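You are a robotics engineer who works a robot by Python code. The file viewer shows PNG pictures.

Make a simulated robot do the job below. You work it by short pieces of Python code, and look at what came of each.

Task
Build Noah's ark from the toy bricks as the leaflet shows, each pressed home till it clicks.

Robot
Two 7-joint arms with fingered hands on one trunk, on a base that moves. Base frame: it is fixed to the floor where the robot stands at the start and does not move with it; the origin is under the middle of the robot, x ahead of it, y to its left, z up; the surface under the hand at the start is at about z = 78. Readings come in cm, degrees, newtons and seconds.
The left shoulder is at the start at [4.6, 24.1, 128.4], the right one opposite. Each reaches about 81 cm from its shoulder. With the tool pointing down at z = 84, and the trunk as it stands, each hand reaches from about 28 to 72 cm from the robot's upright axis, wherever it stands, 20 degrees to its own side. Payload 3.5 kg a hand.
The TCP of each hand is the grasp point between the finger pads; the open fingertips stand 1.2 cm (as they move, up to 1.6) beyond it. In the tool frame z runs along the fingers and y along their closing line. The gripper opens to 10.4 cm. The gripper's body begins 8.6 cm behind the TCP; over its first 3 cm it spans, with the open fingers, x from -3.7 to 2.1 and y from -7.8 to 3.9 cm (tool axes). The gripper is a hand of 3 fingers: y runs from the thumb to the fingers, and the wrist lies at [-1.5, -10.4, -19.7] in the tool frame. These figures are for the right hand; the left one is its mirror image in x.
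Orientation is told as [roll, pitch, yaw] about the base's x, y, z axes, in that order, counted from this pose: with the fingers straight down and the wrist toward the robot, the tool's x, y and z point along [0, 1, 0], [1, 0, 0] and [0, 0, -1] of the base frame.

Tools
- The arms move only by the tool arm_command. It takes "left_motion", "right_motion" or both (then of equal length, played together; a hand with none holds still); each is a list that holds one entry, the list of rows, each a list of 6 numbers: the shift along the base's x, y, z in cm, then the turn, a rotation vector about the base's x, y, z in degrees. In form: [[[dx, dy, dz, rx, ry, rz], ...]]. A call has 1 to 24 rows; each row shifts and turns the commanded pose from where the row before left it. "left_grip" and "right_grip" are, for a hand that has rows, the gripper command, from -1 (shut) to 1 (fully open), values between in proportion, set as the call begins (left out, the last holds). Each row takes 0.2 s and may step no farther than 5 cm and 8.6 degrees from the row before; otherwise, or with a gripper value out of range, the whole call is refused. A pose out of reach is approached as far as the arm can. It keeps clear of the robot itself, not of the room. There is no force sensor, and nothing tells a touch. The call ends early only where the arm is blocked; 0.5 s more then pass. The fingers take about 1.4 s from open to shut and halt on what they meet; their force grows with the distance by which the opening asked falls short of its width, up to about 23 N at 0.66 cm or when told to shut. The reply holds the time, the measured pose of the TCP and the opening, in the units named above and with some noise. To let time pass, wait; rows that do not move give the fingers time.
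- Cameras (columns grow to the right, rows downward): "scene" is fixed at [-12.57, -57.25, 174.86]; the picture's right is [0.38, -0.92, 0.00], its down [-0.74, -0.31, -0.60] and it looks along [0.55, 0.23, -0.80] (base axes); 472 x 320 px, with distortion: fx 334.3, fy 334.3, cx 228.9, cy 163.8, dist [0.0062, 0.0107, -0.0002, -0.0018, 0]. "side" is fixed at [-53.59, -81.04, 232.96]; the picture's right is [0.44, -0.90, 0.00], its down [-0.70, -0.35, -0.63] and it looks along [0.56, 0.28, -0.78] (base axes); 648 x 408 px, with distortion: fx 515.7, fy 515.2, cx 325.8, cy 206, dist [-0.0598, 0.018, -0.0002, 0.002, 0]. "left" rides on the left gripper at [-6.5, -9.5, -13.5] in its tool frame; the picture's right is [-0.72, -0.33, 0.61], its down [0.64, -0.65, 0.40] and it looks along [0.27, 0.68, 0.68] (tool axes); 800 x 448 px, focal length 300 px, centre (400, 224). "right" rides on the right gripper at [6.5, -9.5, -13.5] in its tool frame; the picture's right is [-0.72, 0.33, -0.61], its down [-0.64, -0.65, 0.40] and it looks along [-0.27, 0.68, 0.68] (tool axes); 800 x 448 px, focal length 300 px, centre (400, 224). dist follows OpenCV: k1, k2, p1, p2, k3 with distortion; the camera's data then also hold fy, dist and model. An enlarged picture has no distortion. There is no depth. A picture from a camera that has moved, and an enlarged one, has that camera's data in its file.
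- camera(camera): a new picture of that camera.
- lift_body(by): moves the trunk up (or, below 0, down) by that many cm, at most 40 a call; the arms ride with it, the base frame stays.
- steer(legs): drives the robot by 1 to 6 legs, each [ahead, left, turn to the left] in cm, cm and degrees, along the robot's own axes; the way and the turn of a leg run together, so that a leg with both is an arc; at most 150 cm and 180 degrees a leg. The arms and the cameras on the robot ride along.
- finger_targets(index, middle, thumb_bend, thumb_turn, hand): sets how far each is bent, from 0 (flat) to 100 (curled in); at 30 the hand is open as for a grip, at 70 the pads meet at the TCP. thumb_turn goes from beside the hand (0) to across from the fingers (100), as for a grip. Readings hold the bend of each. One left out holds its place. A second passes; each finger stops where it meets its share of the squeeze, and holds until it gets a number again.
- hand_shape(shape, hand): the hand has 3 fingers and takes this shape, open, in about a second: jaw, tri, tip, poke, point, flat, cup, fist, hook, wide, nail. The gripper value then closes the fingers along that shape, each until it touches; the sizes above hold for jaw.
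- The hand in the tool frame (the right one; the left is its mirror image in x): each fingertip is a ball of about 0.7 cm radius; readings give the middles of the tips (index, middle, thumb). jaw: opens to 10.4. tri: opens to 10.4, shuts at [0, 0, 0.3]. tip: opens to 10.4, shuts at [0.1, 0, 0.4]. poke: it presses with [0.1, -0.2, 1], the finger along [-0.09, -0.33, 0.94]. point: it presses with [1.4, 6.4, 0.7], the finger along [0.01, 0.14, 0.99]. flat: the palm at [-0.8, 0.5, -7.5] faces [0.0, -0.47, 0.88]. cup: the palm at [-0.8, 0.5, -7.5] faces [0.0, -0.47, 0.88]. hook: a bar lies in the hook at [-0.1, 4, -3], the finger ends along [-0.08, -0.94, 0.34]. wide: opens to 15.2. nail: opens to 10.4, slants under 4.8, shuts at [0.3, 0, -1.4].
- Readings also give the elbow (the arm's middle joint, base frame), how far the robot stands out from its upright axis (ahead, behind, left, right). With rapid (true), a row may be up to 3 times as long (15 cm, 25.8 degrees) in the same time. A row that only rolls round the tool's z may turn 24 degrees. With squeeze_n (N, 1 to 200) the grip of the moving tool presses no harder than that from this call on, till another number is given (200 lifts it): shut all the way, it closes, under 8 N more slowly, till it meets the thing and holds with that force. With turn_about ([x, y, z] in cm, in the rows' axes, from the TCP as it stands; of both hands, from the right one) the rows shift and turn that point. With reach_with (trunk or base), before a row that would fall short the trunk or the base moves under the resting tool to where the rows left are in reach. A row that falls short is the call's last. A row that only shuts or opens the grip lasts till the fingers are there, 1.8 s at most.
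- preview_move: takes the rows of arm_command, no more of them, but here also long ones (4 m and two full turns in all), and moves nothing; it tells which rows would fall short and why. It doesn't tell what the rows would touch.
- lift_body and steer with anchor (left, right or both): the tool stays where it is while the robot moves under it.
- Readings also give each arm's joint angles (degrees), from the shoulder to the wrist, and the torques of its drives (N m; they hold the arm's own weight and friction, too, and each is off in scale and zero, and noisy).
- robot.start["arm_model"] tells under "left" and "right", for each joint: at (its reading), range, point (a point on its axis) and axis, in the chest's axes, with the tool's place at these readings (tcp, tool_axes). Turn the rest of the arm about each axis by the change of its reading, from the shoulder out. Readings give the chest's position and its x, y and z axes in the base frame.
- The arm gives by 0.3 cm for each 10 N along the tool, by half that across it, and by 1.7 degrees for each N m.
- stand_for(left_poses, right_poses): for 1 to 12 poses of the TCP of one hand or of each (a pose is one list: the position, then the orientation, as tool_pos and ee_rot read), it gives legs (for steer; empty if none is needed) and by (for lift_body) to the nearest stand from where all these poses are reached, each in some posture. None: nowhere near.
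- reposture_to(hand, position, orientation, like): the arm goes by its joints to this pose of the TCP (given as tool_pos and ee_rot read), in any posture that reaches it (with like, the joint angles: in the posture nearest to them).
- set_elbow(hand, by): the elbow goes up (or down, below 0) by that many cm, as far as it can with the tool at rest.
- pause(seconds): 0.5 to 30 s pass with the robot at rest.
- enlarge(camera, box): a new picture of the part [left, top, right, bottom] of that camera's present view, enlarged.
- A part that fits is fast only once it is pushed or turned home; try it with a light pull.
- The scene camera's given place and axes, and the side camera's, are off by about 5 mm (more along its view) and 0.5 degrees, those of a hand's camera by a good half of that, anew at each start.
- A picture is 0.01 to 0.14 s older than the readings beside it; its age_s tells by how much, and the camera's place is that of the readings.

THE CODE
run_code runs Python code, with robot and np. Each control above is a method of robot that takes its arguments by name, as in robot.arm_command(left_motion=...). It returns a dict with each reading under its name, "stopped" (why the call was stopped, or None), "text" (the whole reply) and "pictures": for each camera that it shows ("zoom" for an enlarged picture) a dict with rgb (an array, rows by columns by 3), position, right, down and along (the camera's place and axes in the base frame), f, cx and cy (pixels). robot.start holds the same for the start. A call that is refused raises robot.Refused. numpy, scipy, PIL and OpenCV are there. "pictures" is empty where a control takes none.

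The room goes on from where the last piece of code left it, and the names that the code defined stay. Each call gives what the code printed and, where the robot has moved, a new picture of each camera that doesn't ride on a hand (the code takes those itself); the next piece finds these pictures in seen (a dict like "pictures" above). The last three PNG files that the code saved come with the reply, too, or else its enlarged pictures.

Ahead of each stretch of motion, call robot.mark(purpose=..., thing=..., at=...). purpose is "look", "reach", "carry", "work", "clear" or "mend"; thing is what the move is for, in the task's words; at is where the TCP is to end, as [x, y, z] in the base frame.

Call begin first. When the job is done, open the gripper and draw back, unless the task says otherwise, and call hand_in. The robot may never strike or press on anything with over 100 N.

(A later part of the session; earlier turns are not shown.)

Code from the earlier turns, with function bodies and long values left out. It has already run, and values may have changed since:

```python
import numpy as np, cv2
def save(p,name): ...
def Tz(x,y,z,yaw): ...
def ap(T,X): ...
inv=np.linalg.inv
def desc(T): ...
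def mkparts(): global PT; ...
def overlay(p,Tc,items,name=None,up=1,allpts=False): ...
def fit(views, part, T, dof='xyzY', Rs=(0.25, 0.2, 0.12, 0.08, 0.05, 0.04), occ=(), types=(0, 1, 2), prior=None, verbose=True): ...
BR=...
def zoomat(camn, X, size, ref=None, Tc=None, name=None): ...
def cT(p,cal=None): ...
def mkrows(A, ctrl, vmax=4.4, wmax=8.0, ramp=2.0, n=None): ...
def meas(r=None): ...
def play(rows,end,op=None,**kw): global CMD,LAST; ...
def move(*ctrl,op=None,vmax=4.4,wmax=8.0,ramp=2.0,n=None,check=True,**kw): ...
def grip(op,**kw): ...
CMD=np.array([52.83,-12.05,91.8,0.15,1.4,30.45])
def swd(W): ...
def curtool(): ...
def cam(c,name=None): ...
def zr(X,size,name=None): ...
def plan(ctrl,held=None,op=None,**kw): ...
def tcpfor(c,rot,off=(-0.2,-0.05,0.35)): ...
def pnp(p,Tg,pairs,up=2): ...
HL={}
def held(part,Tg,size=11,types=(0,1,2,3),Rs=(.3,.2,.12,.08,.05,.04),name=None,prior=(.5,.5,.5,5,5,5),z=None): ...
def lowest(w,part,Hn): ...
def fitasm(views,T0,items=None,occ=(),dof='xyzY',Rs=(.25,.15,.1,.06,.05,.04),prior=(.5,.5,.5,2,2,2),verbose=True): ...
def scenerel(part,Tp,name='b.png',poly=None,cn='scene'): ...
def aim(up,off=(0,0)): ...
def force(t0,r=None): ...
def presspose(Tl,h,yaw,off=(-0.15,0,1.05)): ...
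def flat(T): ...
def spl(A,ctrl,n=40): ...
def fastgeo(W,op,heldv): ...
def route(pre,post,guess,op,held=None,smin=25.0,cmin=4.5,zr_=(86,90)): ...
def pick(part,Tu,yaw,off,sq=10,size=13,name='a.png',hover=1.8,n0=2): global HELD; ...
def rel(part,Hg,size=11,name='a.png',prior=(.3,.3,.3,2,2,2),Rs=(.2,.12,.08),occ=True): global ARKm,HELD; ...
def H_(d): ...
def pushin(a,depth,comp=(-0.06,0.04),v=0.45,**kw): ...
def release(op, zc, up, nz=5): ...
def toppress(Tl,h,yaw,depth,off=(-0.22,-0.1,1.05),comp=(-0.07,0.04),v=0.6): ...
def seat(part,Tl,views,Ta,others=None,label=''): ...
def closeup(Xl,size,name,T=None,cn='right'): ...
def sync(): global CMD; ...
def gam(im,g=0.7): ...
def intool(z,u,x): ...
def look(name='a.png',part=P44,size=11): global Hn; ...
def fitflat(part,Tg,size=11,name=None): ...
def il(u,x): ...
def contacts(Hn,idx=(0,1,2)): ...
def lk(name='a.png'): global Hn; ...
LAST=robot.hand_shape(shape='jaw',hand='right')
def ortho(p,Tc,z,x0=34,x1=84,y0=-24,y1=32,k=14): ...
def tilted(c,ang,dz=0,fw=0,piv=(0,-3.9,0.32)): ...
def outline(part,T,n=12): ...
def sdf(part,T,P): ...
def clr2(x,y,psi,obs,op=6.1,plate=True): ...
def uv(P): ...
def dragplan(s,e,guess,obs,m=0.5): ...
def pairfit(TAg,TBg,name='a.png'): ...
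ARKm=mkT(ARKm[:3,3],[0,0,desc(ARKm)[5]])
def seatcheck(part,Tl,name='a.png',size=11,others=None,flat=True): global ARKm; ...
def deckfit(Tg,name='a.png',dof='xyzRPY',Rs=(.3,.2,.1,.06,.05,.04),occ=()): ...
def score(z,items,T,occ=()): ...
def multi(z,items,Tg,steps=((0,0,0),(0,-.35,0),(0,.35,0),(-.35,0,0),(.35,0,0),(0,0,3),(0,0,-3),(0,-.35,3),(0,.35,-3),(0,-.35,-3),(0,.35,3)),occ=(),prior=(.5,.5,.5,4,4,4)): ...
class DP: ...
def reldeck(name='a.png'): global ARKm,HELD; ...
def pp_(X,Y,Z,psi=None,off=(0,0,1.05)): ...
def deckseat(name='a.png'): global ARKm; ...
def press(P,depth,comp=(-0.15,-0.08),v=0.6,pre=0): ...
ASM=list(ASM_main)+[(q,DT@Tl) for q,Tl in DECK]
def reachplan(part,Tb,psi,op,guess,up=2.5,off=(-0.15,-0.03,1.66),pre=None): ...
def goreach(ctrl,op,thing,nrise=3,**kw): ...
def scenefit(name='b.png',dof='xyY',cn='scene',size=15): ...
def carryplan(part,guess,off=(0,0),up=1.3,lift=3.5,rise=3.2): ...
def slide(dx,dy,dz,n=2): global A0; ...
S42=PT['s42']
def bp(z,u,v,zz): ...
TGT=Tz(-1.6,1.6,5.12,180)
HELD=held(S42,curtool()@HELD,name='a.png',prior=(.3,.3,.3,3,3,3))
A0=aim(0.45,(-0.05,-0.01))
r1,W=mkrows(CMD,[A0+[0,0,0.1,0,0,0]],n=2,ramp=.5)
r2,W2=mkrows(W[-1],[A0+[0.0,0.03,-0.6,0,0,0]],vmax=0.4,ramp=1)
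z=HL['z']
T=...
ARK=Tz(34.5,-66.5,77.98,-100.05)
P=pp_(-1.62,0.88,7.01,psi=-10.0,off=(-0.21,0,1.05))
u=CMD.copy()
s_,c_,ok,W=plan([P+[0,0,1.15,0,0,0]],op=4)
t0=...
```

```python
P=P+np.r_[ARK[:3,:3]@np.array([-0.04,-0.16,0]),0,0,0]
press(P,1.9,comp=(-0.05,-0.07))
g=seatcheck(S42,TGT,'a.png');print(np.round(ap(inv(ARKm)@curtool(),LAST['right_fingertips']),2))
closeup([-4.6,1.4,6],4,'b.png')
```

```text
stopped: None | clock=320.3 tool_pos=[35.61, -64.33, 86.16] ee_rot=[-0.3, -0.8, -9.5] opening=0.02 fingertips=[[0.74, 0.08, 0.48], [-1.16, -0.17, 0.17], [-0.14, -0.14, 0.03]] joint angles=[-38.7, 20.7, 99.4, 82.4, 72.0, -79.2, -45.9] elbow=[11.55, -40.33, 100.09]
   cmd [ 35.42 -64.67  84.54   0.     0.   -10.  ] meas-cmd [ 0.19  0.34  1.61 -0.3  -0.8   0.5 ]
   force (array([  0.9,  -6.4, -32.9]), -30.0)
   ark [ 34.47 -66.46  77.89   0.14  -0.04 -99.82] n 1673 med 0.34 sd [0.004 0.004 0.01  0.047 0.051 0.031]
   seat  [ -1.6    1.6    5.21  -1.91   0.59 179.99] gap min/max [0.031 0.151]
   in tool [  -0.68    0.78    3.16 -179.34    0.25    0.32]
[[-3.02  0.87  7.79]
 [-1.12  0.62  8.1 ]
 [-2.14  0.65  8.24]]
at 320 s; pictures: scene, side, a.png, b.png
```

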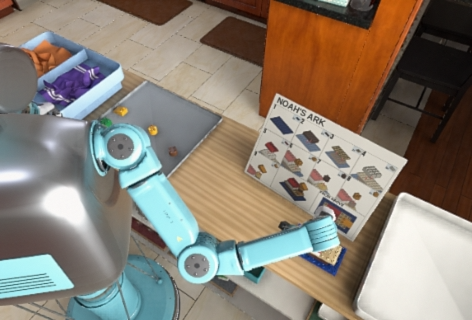

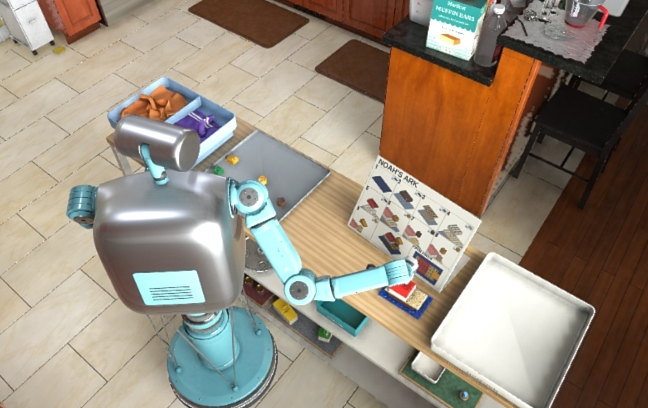

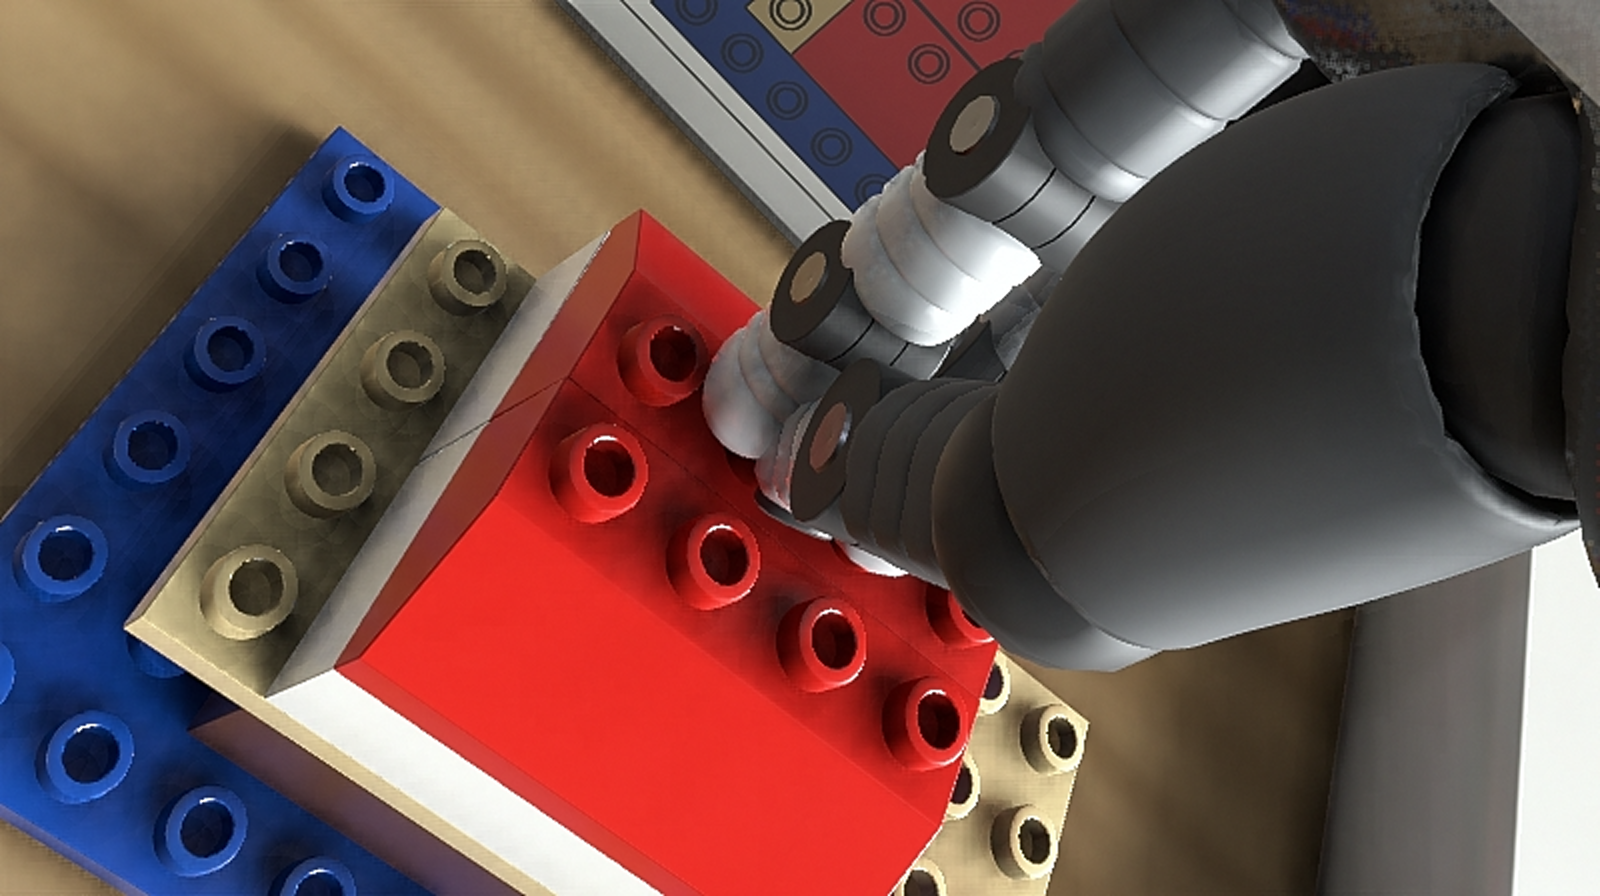

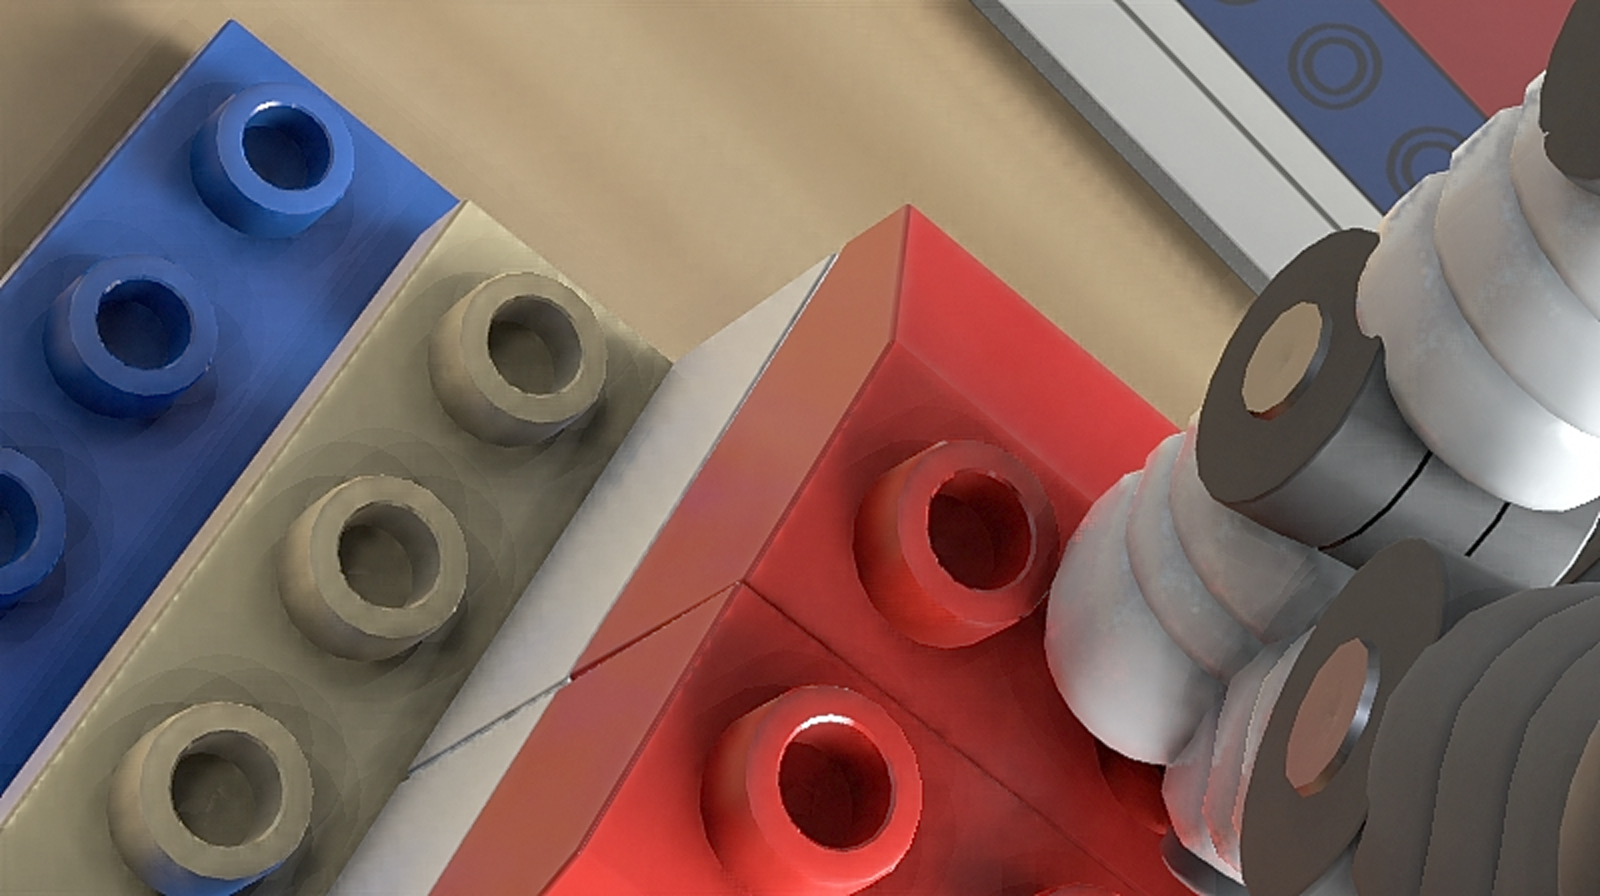

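```python
ARK=Tz(34.45,-66.45,77.98,-99.85)
P=pp_(-1.6,1.5,7.01,psi=-10.0,off=(-0.21,0,1.05));print(P)
u=CMD.copy();u[:2]=(CMD[:2]+meas()[:2])/2;u[2]=P[2]+0.5
move(u,P+[0,0,0.8,0,0,0],n=4,ramp=1,check=False)
g=seatcheck(S42,Tz(0,0,.1,0)@TGT,'a.png');print(np.round(ap(inv(ARKm)@curtool(),LAST['right_fingertips']),2))
```

```text
[ 36.23806558 -64.92338004  86.445        0.           0.         -10.        ]
stopped: None | clock=321.5 tool_pos=[36.17, -64.79, 87.25] ee_rot=[0.0, 0.1, -9.9] opening=0.02 fingertips=[[0.71, 0.11, 0.4], [-1.06, 0.01, 0.19], [-0.2, 0.03, 0.05]] joint angles=[-39.9, 22.2, 99.9, 82.6, 72.1, -80.4, -43.7] elbow=[12.05, -40.92, 100.81]
   cmd [ 36.24 -64.92  87.24   0.     0.   -10.  ] meas-cmd [-0.07  0.13  0.    0.    0.1   0.1 ]
   ark [  34.6   -66.48   77.92    1.66    0.05 -100.12] n 1264 med 0.72 sd [0.008 0.009 0.017 0.085 0.083 0.06 ]
   seat  [  -1.6     1.6     5.18    0.98    1.3  -179.95] gap min/max [-0.107  0.032]
   in tool [ -0.34   0.2    4.07 178.24   0.05   0.22]
[[-2.66  1.62  8.89]
 [-0.89  1.53  9.1 ]
 [-1.75  1.55  9.24]]
at 322 s; pictures: scene, side, a.png
```

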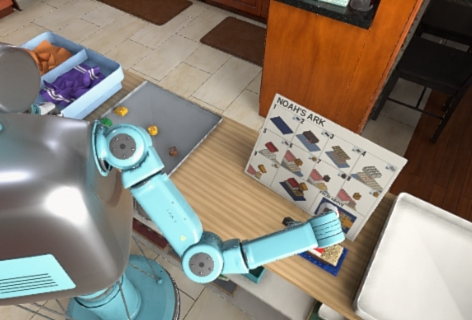

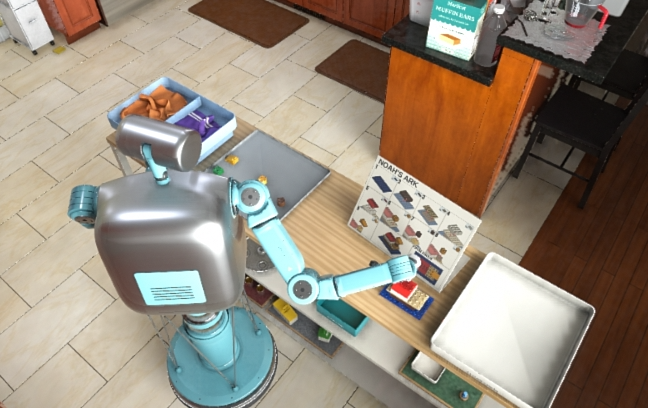

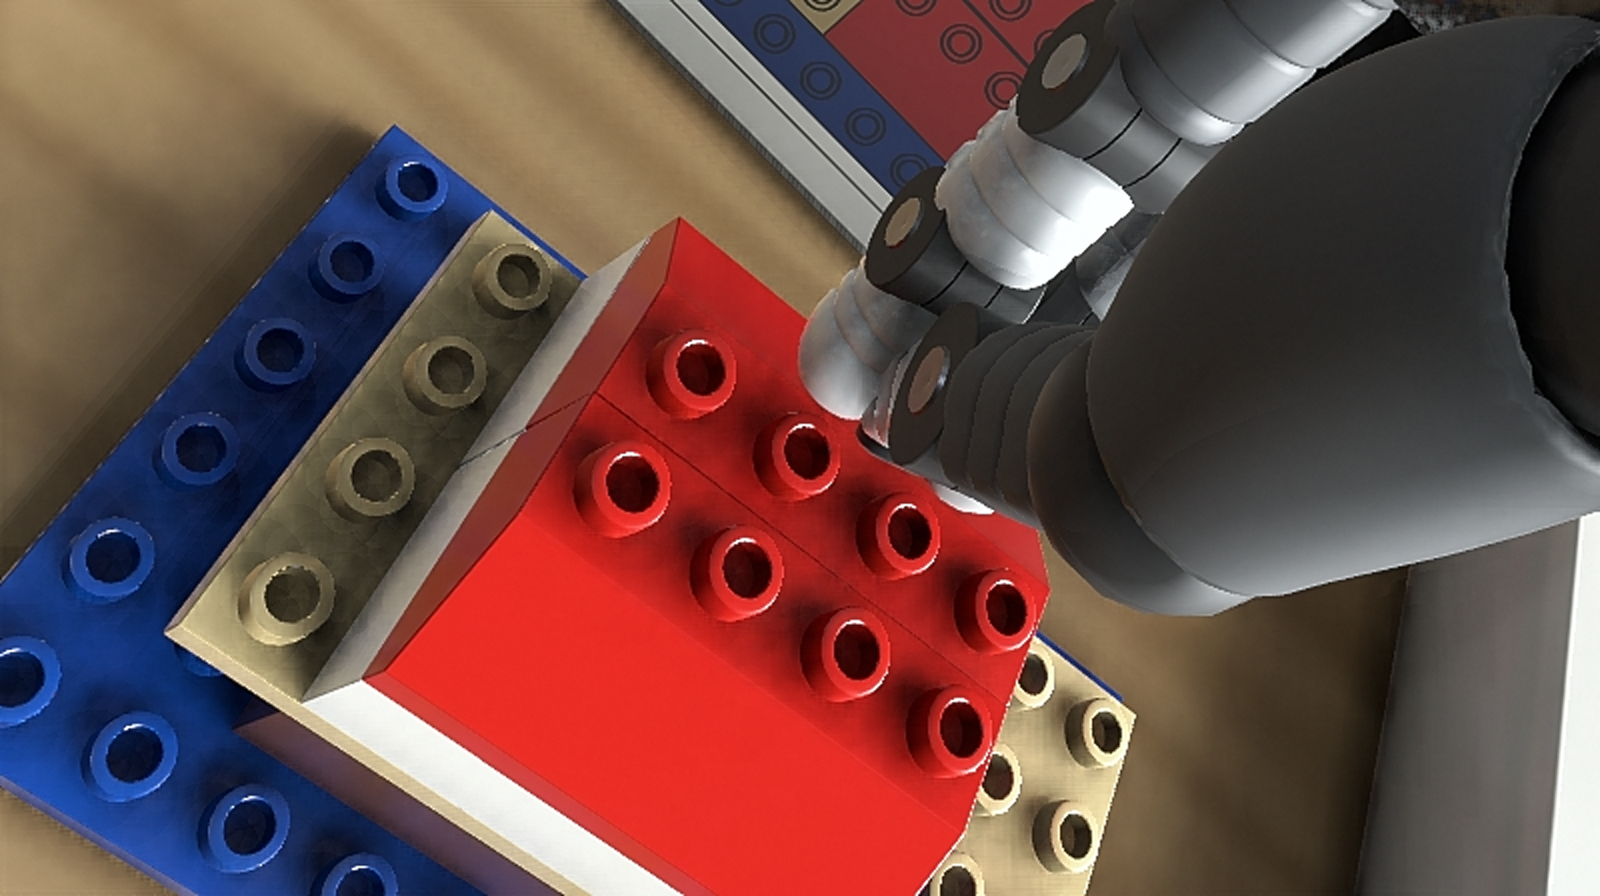

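```python
def arkfit(items=None,size=18,name=None):
    global ARKm
    cam('right');z2=zr(ap(ARK,[0,0,3]),size);it=items or ASM
    T=multi(z2,it,ARK,prior=(.5,.5,.5,.15,.15,2));ARKm=T
    if name: save(overlay(z2,cT(z2),[(q,T@Tl) for q,Tl in it],None,2),name)
    return T
T=arkfit(ASM+[(S42,TGT)],name='a.png')
print(np.round(ap(inv(ARKm)@curtool(),LAST['right_fingertips']),2))
```

```text
ark [  34.54  -66.88   77.98    0.08   -0.16 -100.47] n 1238 med 0.32 sd [0.004 0.006 0.011 0.057 0.063 0.033]
   scores [964, 544, 517, 401, 394, 369, 358, 342, 330, 306, 295] 970
[[-3.04  1.34  8.88]
 [-1.27  1.26  9.08]
 [-2.13  1.27  9.22]]
at 322 s; pictures: a.png
```

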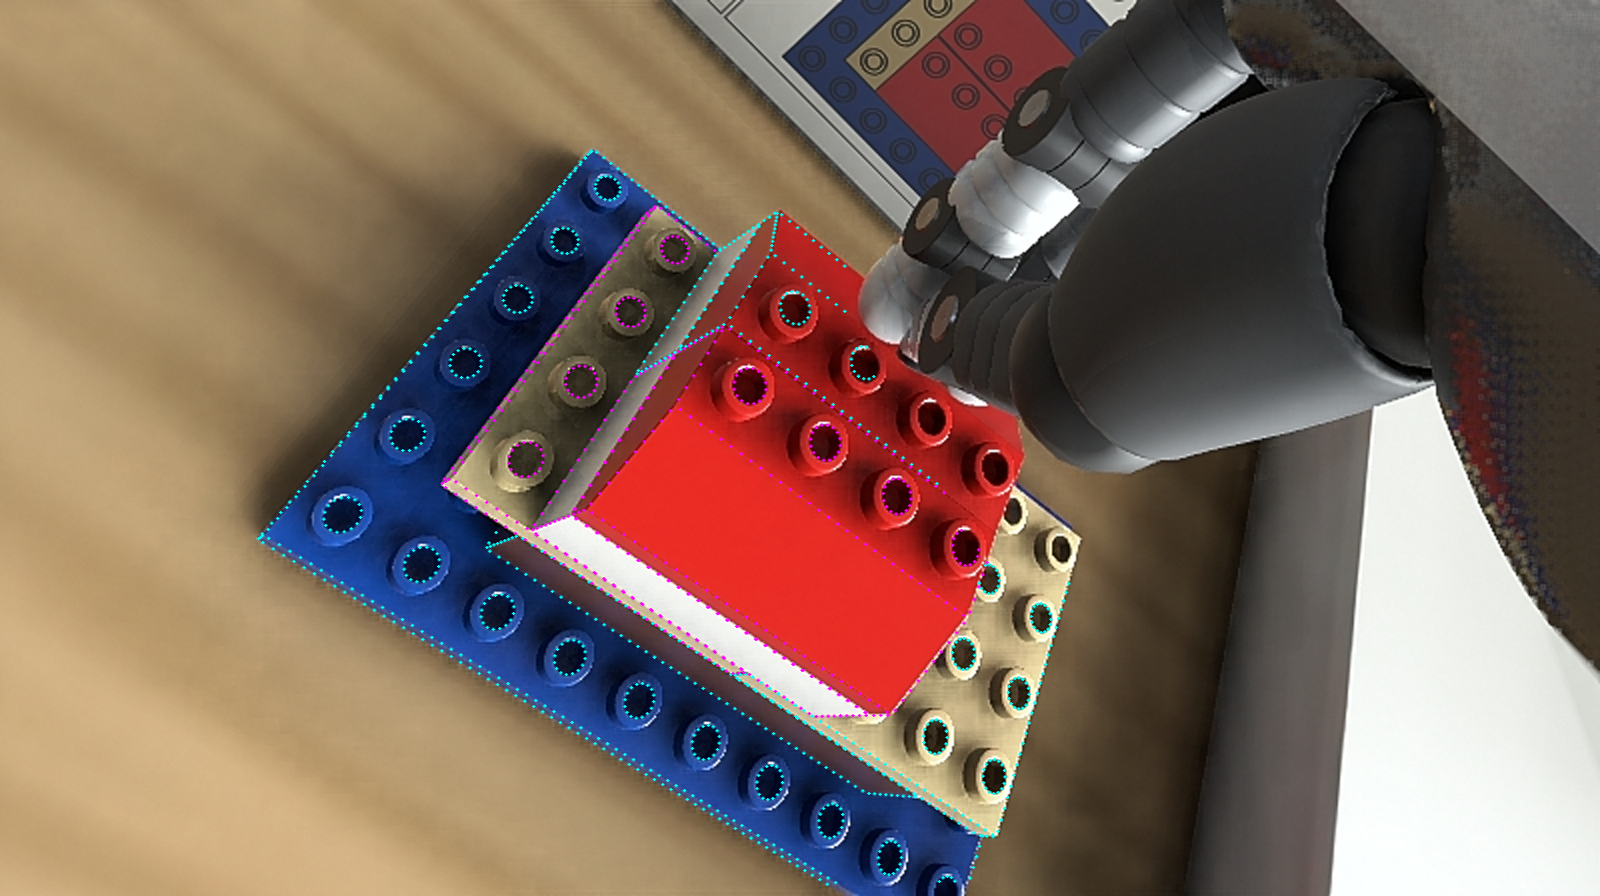

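```python
ARK=Tz(34.54,-66.88,77.98,-100.47)
d=ARK[:3,:3]@np.array([0.5,0.27,0]);P=CMD+np.r_[d,0,0,0];P[2]=86.3
r1,W=mkrows(CMD,[P+[0,0,0.6,0,0,0]],n=2,ramp=.5);dd=ARK[:3,:3]@np.array([-0.04,-0.05,0])*2
r2,W2=mkrows(W[-1],[P+[0,0,0.1,0,0,0],P+np.r_[dd[:2],-1.95,0,0,0]],vmax=0.6,ramp=1);play(r1+r2,W2[-1]);print(force(t0))
if LAST['stopped']: sync()
g=seatcheck(S42,TGT,'a.png');print(np.round(ap(inv(ARKm)@curtool(),LAST['right_fingertips']),2))
closeup([-4.6,1.4,6],4,'b.png')
```

```text
stopped: None | clock=323.5 tool_pos=[36.62, -65.48, 86.03] ee_rot=[-0.7, -0.8, -9.8] opening=0.02 fingertips=[[0.58, 0.3, 0.38], [-1.06, 0.01, 0.19], [-0.21, 0.03, 0.05]] joint angles=[-38.7, 23.1, 98.8, 79.1, 71.7, -77.8, -46.6] elbow=[12.67, -41.02, 100.19]
   cmd [ 36.33 -65.37  84.35   0.     0.   -10.  ] meas-cmd [ 0.29 -0.11  1.68 -0.7  -0.8   0.2 ]
(array([  1.9,   1.9, -31.8]), -31.3)
   ark [  34.54  -66.87   78.      0.13   -0.14 -100.4 ] n 1789 med 0.36 sd [0.004 0.004 0.009 0.044 0.046 0.029]
   seat  [  -1.6     1.6     5.14   -0.07    0.27 -180.  ] gap min/max [0.01  0.033]
   in tool [  -0.09   -0.25    2.91 -179.32    0.55    0.6 ]
[[-2.3   2.11  7.65]
 [-0.66  1.84  7.85]
 [-1.51  1.85  7.98]]
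at 324 s; pictures: scene, side, a.png, b.png
```

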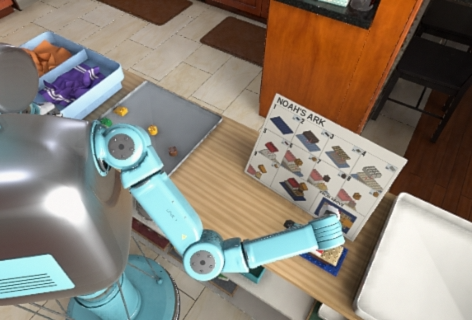

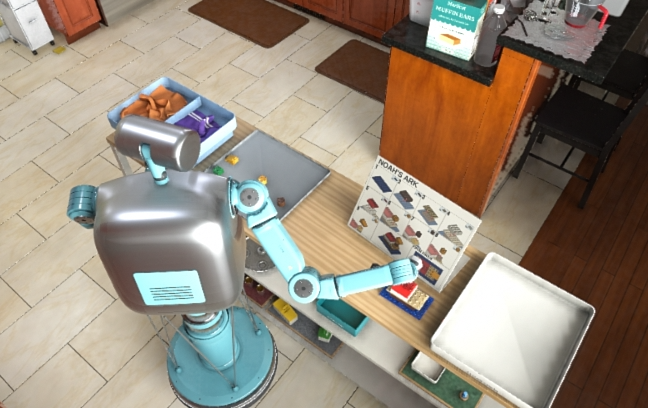

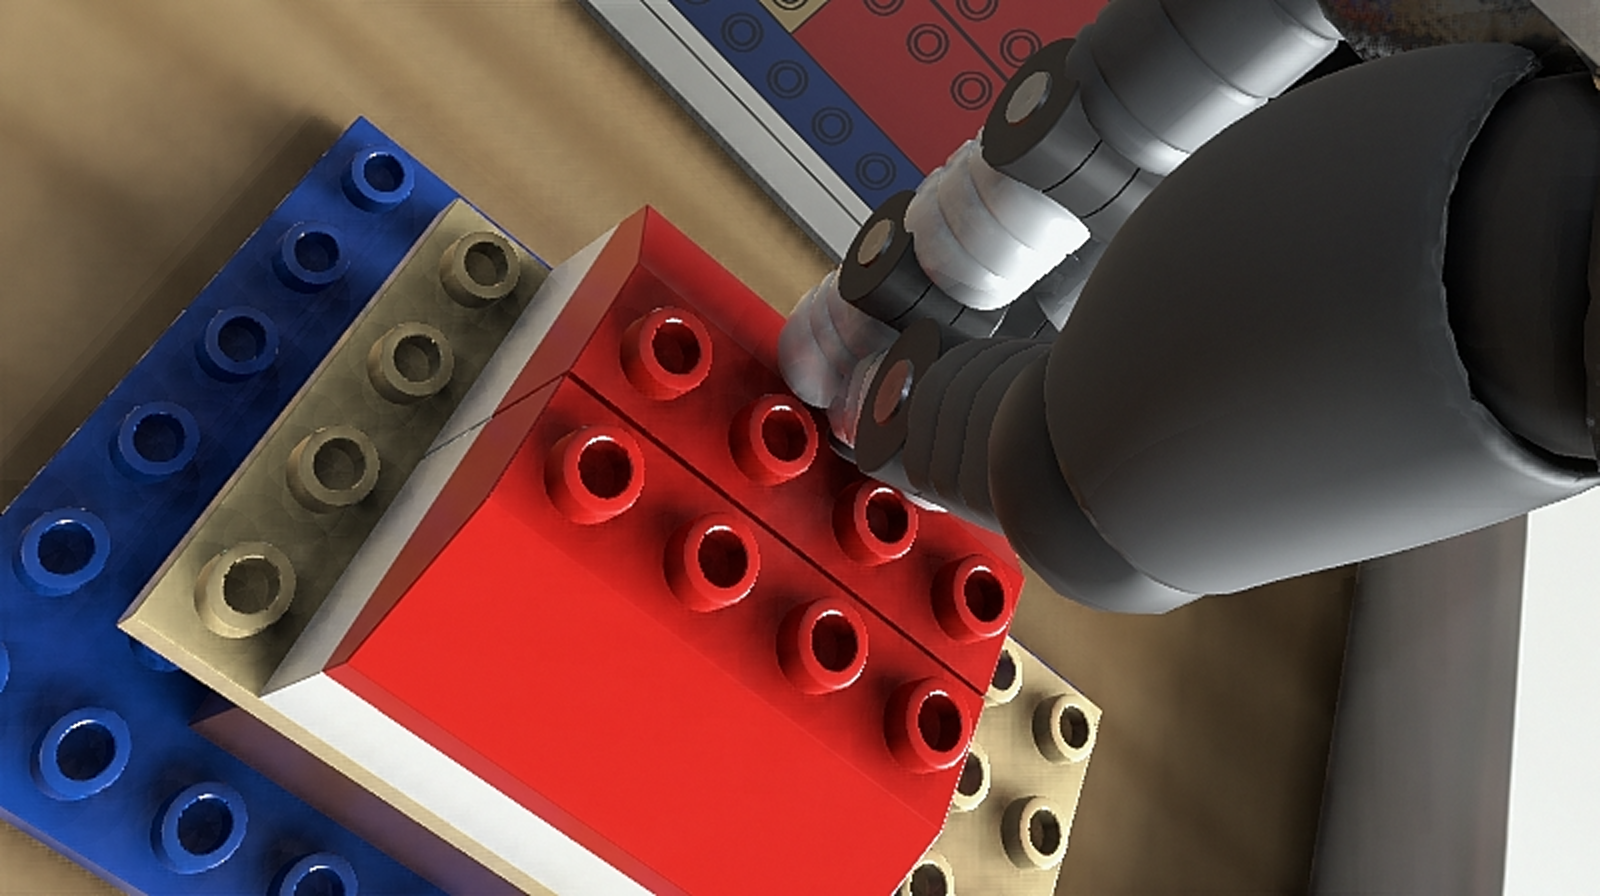

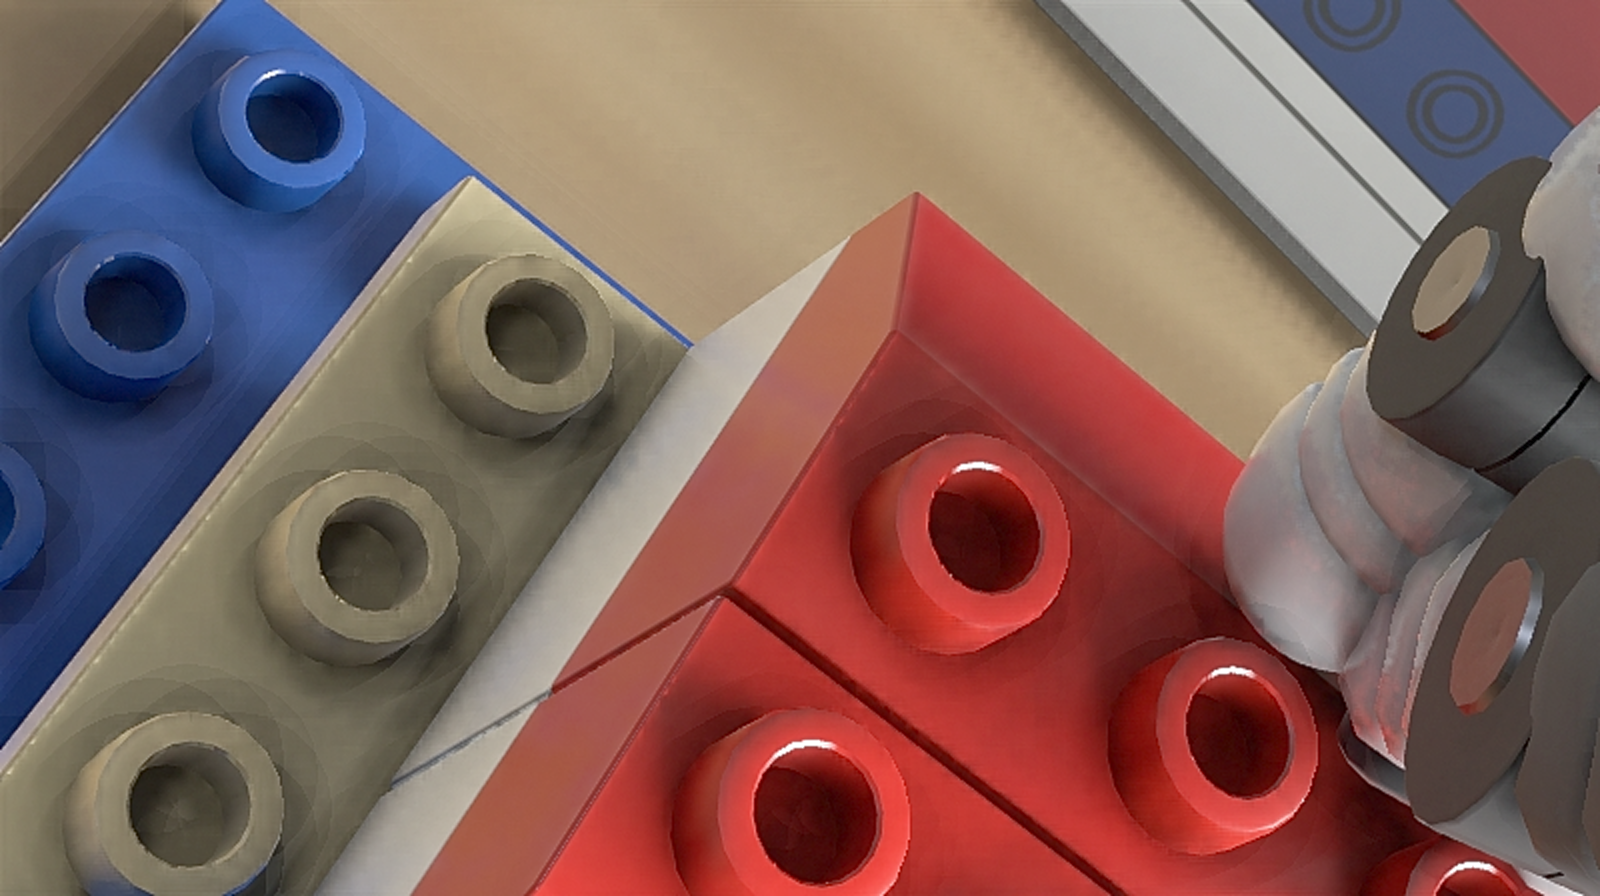

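```python
ASM.append((S42,TGT.copy()));ARK=Tz(34.54,-66.87,77.98,-100.42)
B22=PT['b22']
ctrl,g,ok=reachplan(B22,BR['y22'][1],-26.8,4.9,[[41,-50,90,5],[46,-33,88,15],[46,-17,86.5,-5]],up=2.2,off=(-0.2,-0.1,1.6))
print(g)
```

```text
[[43.4, -42.8, 90.0, -7.2], [49.3, -33.7, 88.0, -0.3], [61.1, -15.2, 86.1, -17.5]]
rows 20 swd min/max 25.0 48.9 at [ 52.2 -29.2  87.6   0.    0.   -5.8] leaflet 4.3 at [ 49.9 -32.8  88.1   0.    0.   -4. ]
every row is in reach
[[36.3, -65.4, 84.4, -10.0], [36.3, -65.4, 85.4, -10.0], [36.6, -64.4, 88.3, -9.9], [37.9, -60.3, 88.9, -9.4], [39.2, -56.2, 89.2, -8.8], [40.6, -52.1, 89.4, -8.1], [42.0, -48.1, 89.5, -7.3], [43.6, -44.1, 89.4, -6.2], [45.5, -40.2, 89.1, -4.7], [47.6, -36.5, 88.7, -3.7], [49.9, -32.8, 88.1, -4.0], [52.2, -29.2, 87.6, -5.8], [54.2, -25.5, 87.2, -8.4], [55.8, -21.5, 86.8, -11.7], [56.3, -17.2, 86.3, -15.5], [54.8, -13.3, 85.9, -19.1], [51.8, -10.2, 85.5, -22.0], [48.4, -7.7, 85.0, -24.2], [44.8, -5.6, 83.8, -26.2], [43.6, -4.9, 81.1, -26.8], [43.6, -4.9, 80.0, -26.8]]
[ 43.60667727  -4.90224919  79.98         0.           0.         -26.8       ]
at 324 s; pictures: scene, side
```

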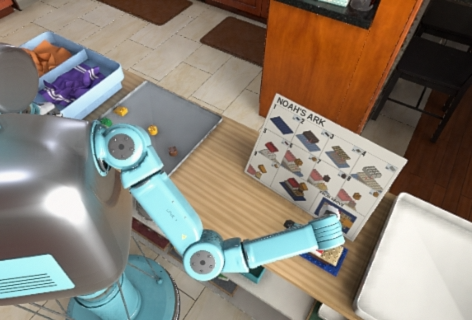

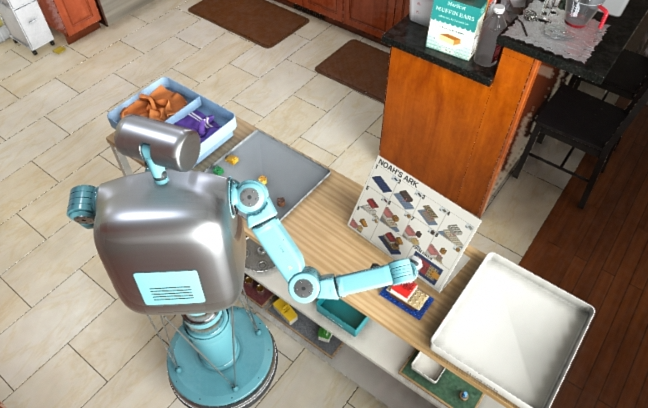

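```python
ctrl,g,ok=reachplan(B22,BR['y22'][1],63.2,4.9,[[41,-46,90,15],[45,-32,88,40],[45,-17,86.5,58]],up=2.2,off=(-0.2,-0.1,1.6))
print(g)
zl=zoomat('left',[43.4,-5,79],10,Tc=cT(cam('left'))) if False else None
```

```text
[[48.8, -43.7, 89.9, 20.8], [46.8, -32.5, 88.0, 33.6], [75.0, -16.8, 86.0, 64.4]]
rows 23 swd min/max 24.6 48.9 at [44.9 -5.4 83.5  0.   0.  63.3] leaflet 4.5 at [ 46.3 -45.6  89.4   0.    0.   17.6]
every row is in reach
[[36.3, -65.4, 84.4, -10.0], [36.3, -65.4, 85.4, -10.0], [36.8, -64.5, 88.3, -8.8], [38.9, -60.9, 88.9, -3.6], [41.0, -57.2, 89.1, 1.6], [43.0, -53.4, 89.3, 6.9], [44.8, -49.6, 89.4, 12.2], [46.3, -45.6, 89.4, 17.6], [47.4, -41.5, 89.2, 23.0], [48.4, -37.4, 88.8, 28.4], [50.3, -33.6, 88.3, 33.7], [53.1, -30.5, 87.8, 38.7], [56.4, -27.8, 87.4, 43.3], [59.7, -25.1, 87.1, 47.9], [62.8, -22.2, 86.7, 52.6], [64.9, -18.6, 86.3, 57.7], [63.6, -14.8, 85.9, 61.4], [60.3, -12.1, 85.6, 62.8], [56.6, -10.1, 85.3, 63.4], [52.7, -8.4, 85.0, 63.5], [48.7, -6.9, 84.5, 63.4], [44.9, -5.4, 83.5, 63.3], [43.3, -4.9, 81.0, 63.2], [43.3, -4.9, 80.0, 63.2]]
[43.29381377 -4.85624451 79.98        0.          0.         63.2       ]
at 324 s; pictures: scene, side
```

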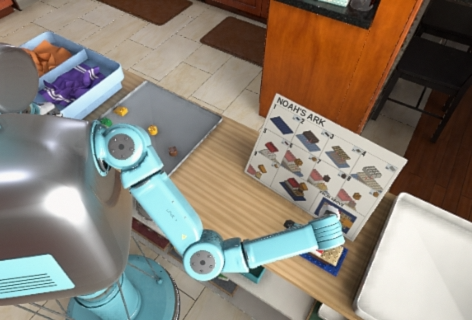

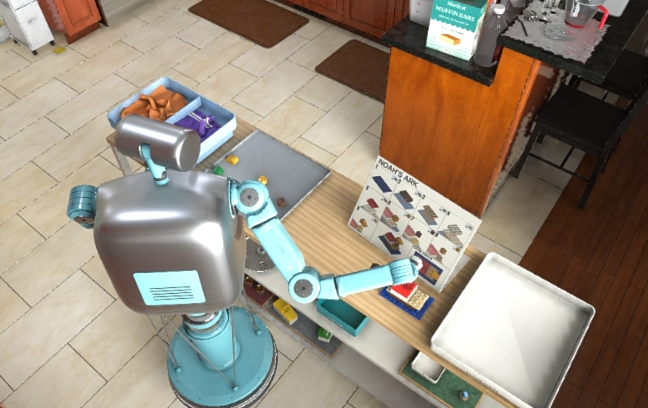

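```python
g=tcpfor([BR['y22'][1][0,3],BR['y22'][1][1,3],78.38],[0,0,-26.8],(-0.2,-0.1,1.6))
u=CMD.copy();u[2]=meas()[2]+2.2
for via in ([[43,-45,90,-7],[50,-32,87.8,0],[53,-18,86.3,-14]],[[43,-45,90,-7],[50.5,-32,87.5,-2],[52,-19,85.8,-18]],[[43,-45,89.5,-7],[50.5,-32,87,-3],[51,-19,85.5,-22]]):
    ctrl=[u,u+[0,0,.5,0,0,0]]+[[a,b,c,0,0,d] for a,b,c,d in via]+[g+[0.5,-1,5,0,0,0],g+[0,0,2.5,0,0,0],g]
    s_,c_,ok,W=plan(ctrl,op=4.9);print(np.round(swd(W),1))
```

```text
rows 19 swd min/max 22.0 48.9 at [ 50.6 -16.8  86.2   0.    0.  -15.4] leaflet 5.0 at [ 48.8 -33.2  88.1   0.    0.   -3.3]
right hand would fall short: row 12, 13, 14, 15, 16, 17 (row 12: joint 4 at its end (1 is at the shoulder); short by 4.3 cm and 3.0 degrees; another posture of the arm reaches the last pose; with reach_with the robot looks for a place from which the rows are in reach)
[48.9 48.6 47.1 43.4 39.7 36.3 33.1 30.3 28.  26.2 24.8 23.6 22.8 22.2 22.  22.1 22.9 24.7 26.9 27.6]
rows 19 swd min/max 21.8 48.9 at [ 49.9 -17.2  85.8   0.    0.  -18.4] leaflet 4.8 at [ 49.  -33.5  87.9   0.    0.   -5. ]
right hand would fall short: row 12, 13, 14, 15, 16, 17 (row 12: joint 4 at its end (1 is at the shoulder); short by 4.3 cm and 3.0 degrees; another posture of the arm reaches the last pose; with reach_with the robot looks for a place from which the rows are in reach)
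[48.9 48.6 47.1 43.4 39.8 36.4 33.2 30.4 28.1 26.4 25.  23.7 22.7 22.1 21.8 21.9 22.8 24.7 26.9 27.6]
rows 19 swd min/max 21.6 48.9 at [ 49.3 -17.4  85.5   0.    0.  -21. ] leaflet 4.7 at [ 48.8 -33.7  87.4   0.    0.   -6.1]
right hand would fall short: row 12, 13, 14, 15, 16, 17 (row 12: joint 4 at its end (1 is at the shoulder); short by 4.3 cm and 4.0 degrees; another posture of the arm reaches the last pose; with reach_with the robot looks for a place from which the rows are in reach)
[48.9 48.6 47.2 43.5 39.9 36.5 33.4 30.6 28.3 26.5 25.  23.7 22.5 21.8 21.6 21.9 22.8 24.7 26.9 27.6]
at 324 s; pictures: scene, side
```

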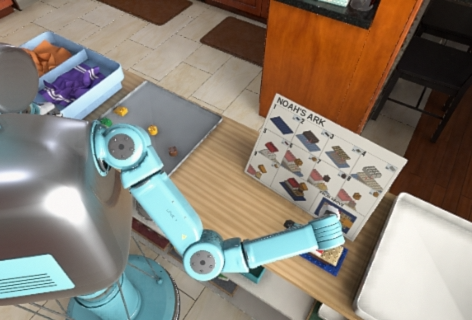

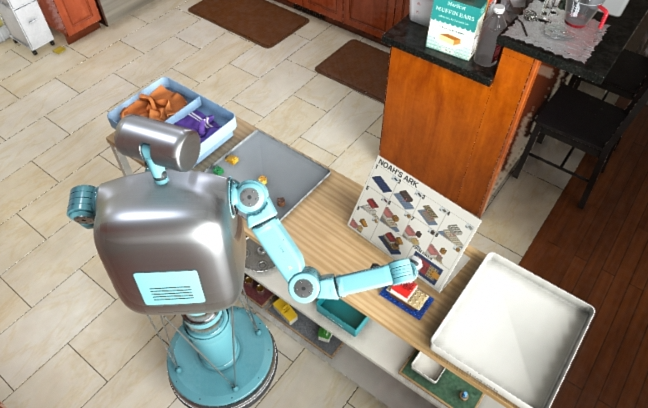

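```python
ctrl,g,ok=reachplan(B22,BR['y22'][1],-26.8,4.9,[[41,-50,90,5],[46,-33,88,15],[46,-17,86.5,-5]],up=2.2,off=(-0.2,-0.1,1.6))
ctrl2=ctrl[:-3]+[g+[0,0,5,0,0,0],g+[0,0,3,0,0,0],g+[0,0,1.8,0,0,0]]
s_,c_,ok,W=plan(ctrl2,op=4.9)
if ok:
    goreach(ctrl2,4.9,'yellow 2x2 brick')
    Tb,Hn=fitflat(B22,BR['y22'][1],size=10,name='a.png')
```

```text
[[43.4, -42.8, 90.0, -7.2], [49.3, -33.7, 88.0, -0.3], [61.1, -15.2, 86.1, -17.5]]
rows 20 swd min/max 25.0 48.9 at [ 52.2 -29.2  87.6   0.    0.   -5.8] leaflet 4.3 at [ 49.9 -32.8  88.1   0.    0.   -4. ]
every row is in reach
[[36.3, -65.4, 84.4, -10.0], [36.3, -65.4, 85.4, -10.0], [36.6, -64.4, 88.3, -9.9], [37.9, -60.3, 88.9, -9.4], [39.2, -56.2, 89.2, -8.8], [40.6, -52.1, 89.4, -8.1], [42.0, -48.1, 89.5, -7.3], [43.6, -44.1, 89.4, -6.2], [45.5, -40.2, 89.1, -4.7], [47.6, -36.5, 88.7, -3.7], [49.9, -32.8, 88.1, -4.0], [52.2, -29.2, 87.6, -5.8], [54.2, -25.5, 87.2, -8.4], [55.8, -21.5, 86.8, -11.7], [56.3, -17.2, 86.3, -15.5], [54.8, -13.3, 85.9, -19.1], [51.8, -10.2, 85.5, -22.0], [48.4, -7.7, 85.0, -24.2], [44.8, -5.6, 83.8, -26.2], [43.6, -4.9, 81.1, -26.8], [43.6, -4.9, 80.0, -26.8]]
rows 20 swd min/max 24.9 48.9 at [ 45.9  -6.2  84.5   0.    0.  -25.6] leaflet 4.5 at [ 49.5 -33.4  88.2   0.    0.   -3.9]
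every row is in reach
stopped: None | clock=324.6 tool_pos=[36.39, -65.32, 88.28] ee_rot=[0.2, 0.2, -9.9] opening=0.02 fingertips=[[0.67, 0.14, 0.38], [-1.11, 0.09, 0.38], [-0.24, -0.12, 0.17]] joint angles=[-41.2, 23.5, 100.7, 81.5, 72.9, -80.8, -43.4] elbow=[11.7, -41.76, 101.72]
   cmd [ 36.33 -65.37  88.23   0.     0.   -10.  ] meas-cmd [0.06 0.05 0.05 0.2  0.2  0.1 ]
stopped: None | clock=329.1 tool_pos=[43.63, -4.89, 81.85] ee_rot=[0.3, -0.3, -27.1] opening=4.73 fingertips=[[0.55, 3.05, 0.44], [-1.09, 3.17, 0.43], [0.04, -3.35, 0.32]] joint angles=[-6.6, -0.5, -22.5, 137.8, -45.3, -108.1, 57.8] elbow=[17.09, -20.06, 88.41]
   cmd [ 43.61  -4.9   81.78   0.     0.   -26.8 ] meas-cmd [ 0.02  0.01  0.07  0.3  -0.3  -0.3 ]
[  43.51   -5.01   78.4     0.12    0.38 -116.55] n 141 med px 0.35 sd [0.023 0.03  0.044 0.304 0.357 0.253]
   in tool [ -0.18  -0.07   3.45 179.82  -0.08 179.45]
at 329 s; pictures: scene, side, a.png
```

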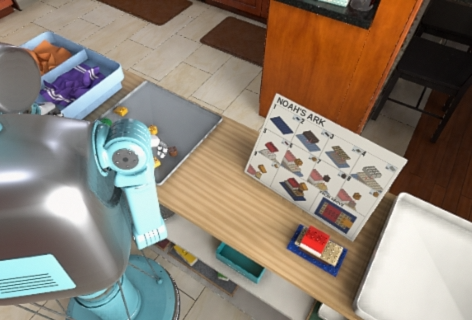

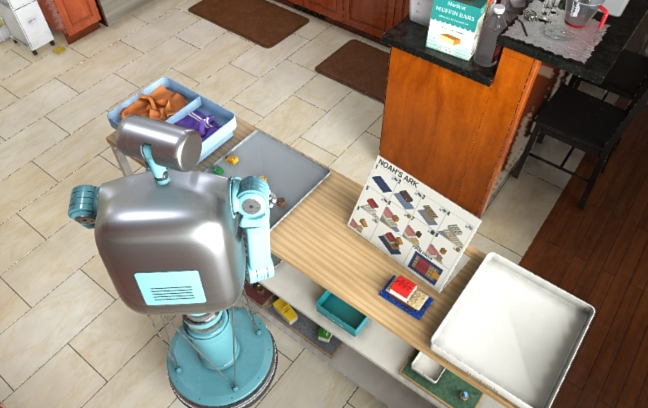

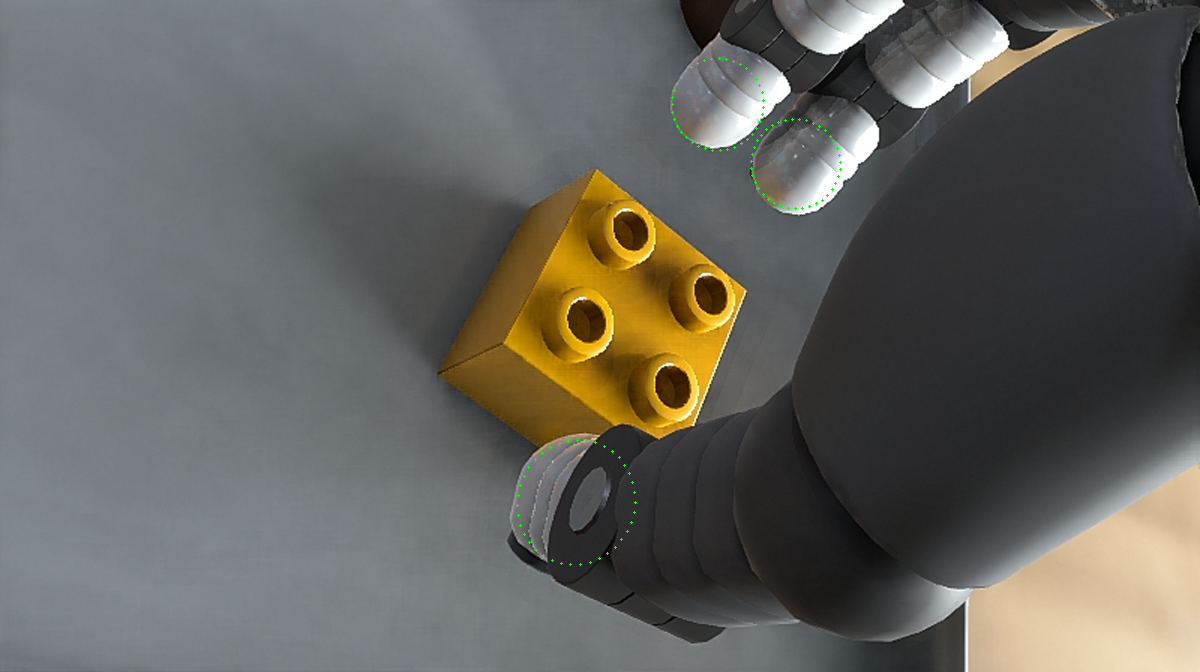

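```python
g=CMD+[0,0,-1.73,0,0,0.5]
move(g,n=3,ramp=1.0)
grip(0,squeeze_n=7)
HELD=held(B22,Tb,size=9,name='a.png')
TGT=Tz(4.8,0,3.2,0)
Ts=scenefit('b.png')
ctrl,h,ok=carryplan(B22,[[58,-17,86.5,-15],[49,-34,89,0],[42,-52,91,-8]],off=(0,0),up=1.3,rise=5.5)
print(h)
```

```text
stopped: None | clock=330.0 tool_pos=[43.62, -4.9, 80.13] ee_rot=[0.2, -0.2, -26.5] opening=4.73 fingertips=[[0.55, 3.05, 0.44], [-1.09, 3.17, 0.43], [0.04, -3.35, 0.32]] joint angles=[-8.4, 0.1, -21.8, 135.3, -43.9, -104.4, 60.1] elbow=[16.84, -20.94, 88.49]
   cmd [ 43.61  -4.9   80.05   0.     0.   -26.3 ] meas-cmd [ 0.01  0.    0.08  0.2  -0.2  -0.2 ]
stopped: None | clock=331.4 tool_pos=[43.64, -4.89, 80.15] ee_rot=[0.2, -0.3, -26.5] opening=2.72 fingertips=[[0.58, 2.07, 0.47], [-1.09, 2.16, 0.43], [-0.01, -2.12, 0.28]] joint angles=[-8.4, 0.1, -21.8, 135.3, -43.9, -104.4, 60.1] elbow=[16.65, -20.75, 88.55]
   cmd [ 43.61  -4.9   80.05   0.     0.   -26.3 ] meas-cmd [ 0.03  0.01  0.1   0.2  -0.3  -0.2 ]
[  43.45   -4.99   78.55   -0.99    0.2  -116.41] n 64 med px 0.31 sd [0.037 0.052 0.089 0.435 0.453 0.311]
   in tool [ -0.18  -0.14   1.59 178.71   0.   179.91]
   ark [  34.38  -66.81   77.98    0.      0.   -100.22] n 1500 med 0.27 sd [0.003 0.003 0.035]
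[[59.7, -12.3, 86.2, -24.4], [53.3, -31.5, 89.0, -8.0], [45.0, -43.7, 90.9, -11.9]]
rows 22 swd min/max 25.0 54.4 at [ 53.9 -28.3  88.5   0.    0.  -12.3] leaflet 4.2 at [ 52.1 -32.2  89.1   0.   -0.  -10.8]
every row is in reach
[[43.6, -4.9, -26.3, 78.4], [43.6, -4.9, -26.3, 79.5], [44.4, -5.2, -26.2, 82.5], [48.1, -7.0, -25.7, 83.6], [51.7, -9.1, -24.9, 84.0], [54.8, -12.1, -23.4, 84.5], [56.4, -16.0, -20.7, 85.1], [56.4, -20.2, -17.6, 85.7], [55.4, -24.3, -14.7, 86.3], [53.9, -28.3, -12.3, 86.9], [52.1, -32.2, -10.8, 87.5], [50.1, -35.9, -10.2, 88.0], [48.0, -39.6, -10.4, 88.4], [46.0, -43.4, -10.8, 88.7], [44.1, -47.2, -11.1, 88.9], [42.3, -51.1, -11.2, 88.9], [40.6, -55.0, -11.2, 88.8], [38.9, -58.9, -11.1, 88.7], [37.3, -62.9, -10.9, 88.4], [35.7, -66.8, -10.7, 87.9], [34.2, -70.5, -10.6, 86.5], [33.8, -71.4, -10.5, 83.6], [33.8, -71.4, -10.5, 82.5]]
[ 33.80475674 -71.43005749  84.07740342   0.00596455  -1.28932058 -10.50503994]
at 331 s; pictures: scene, side, a.png, b.png
```

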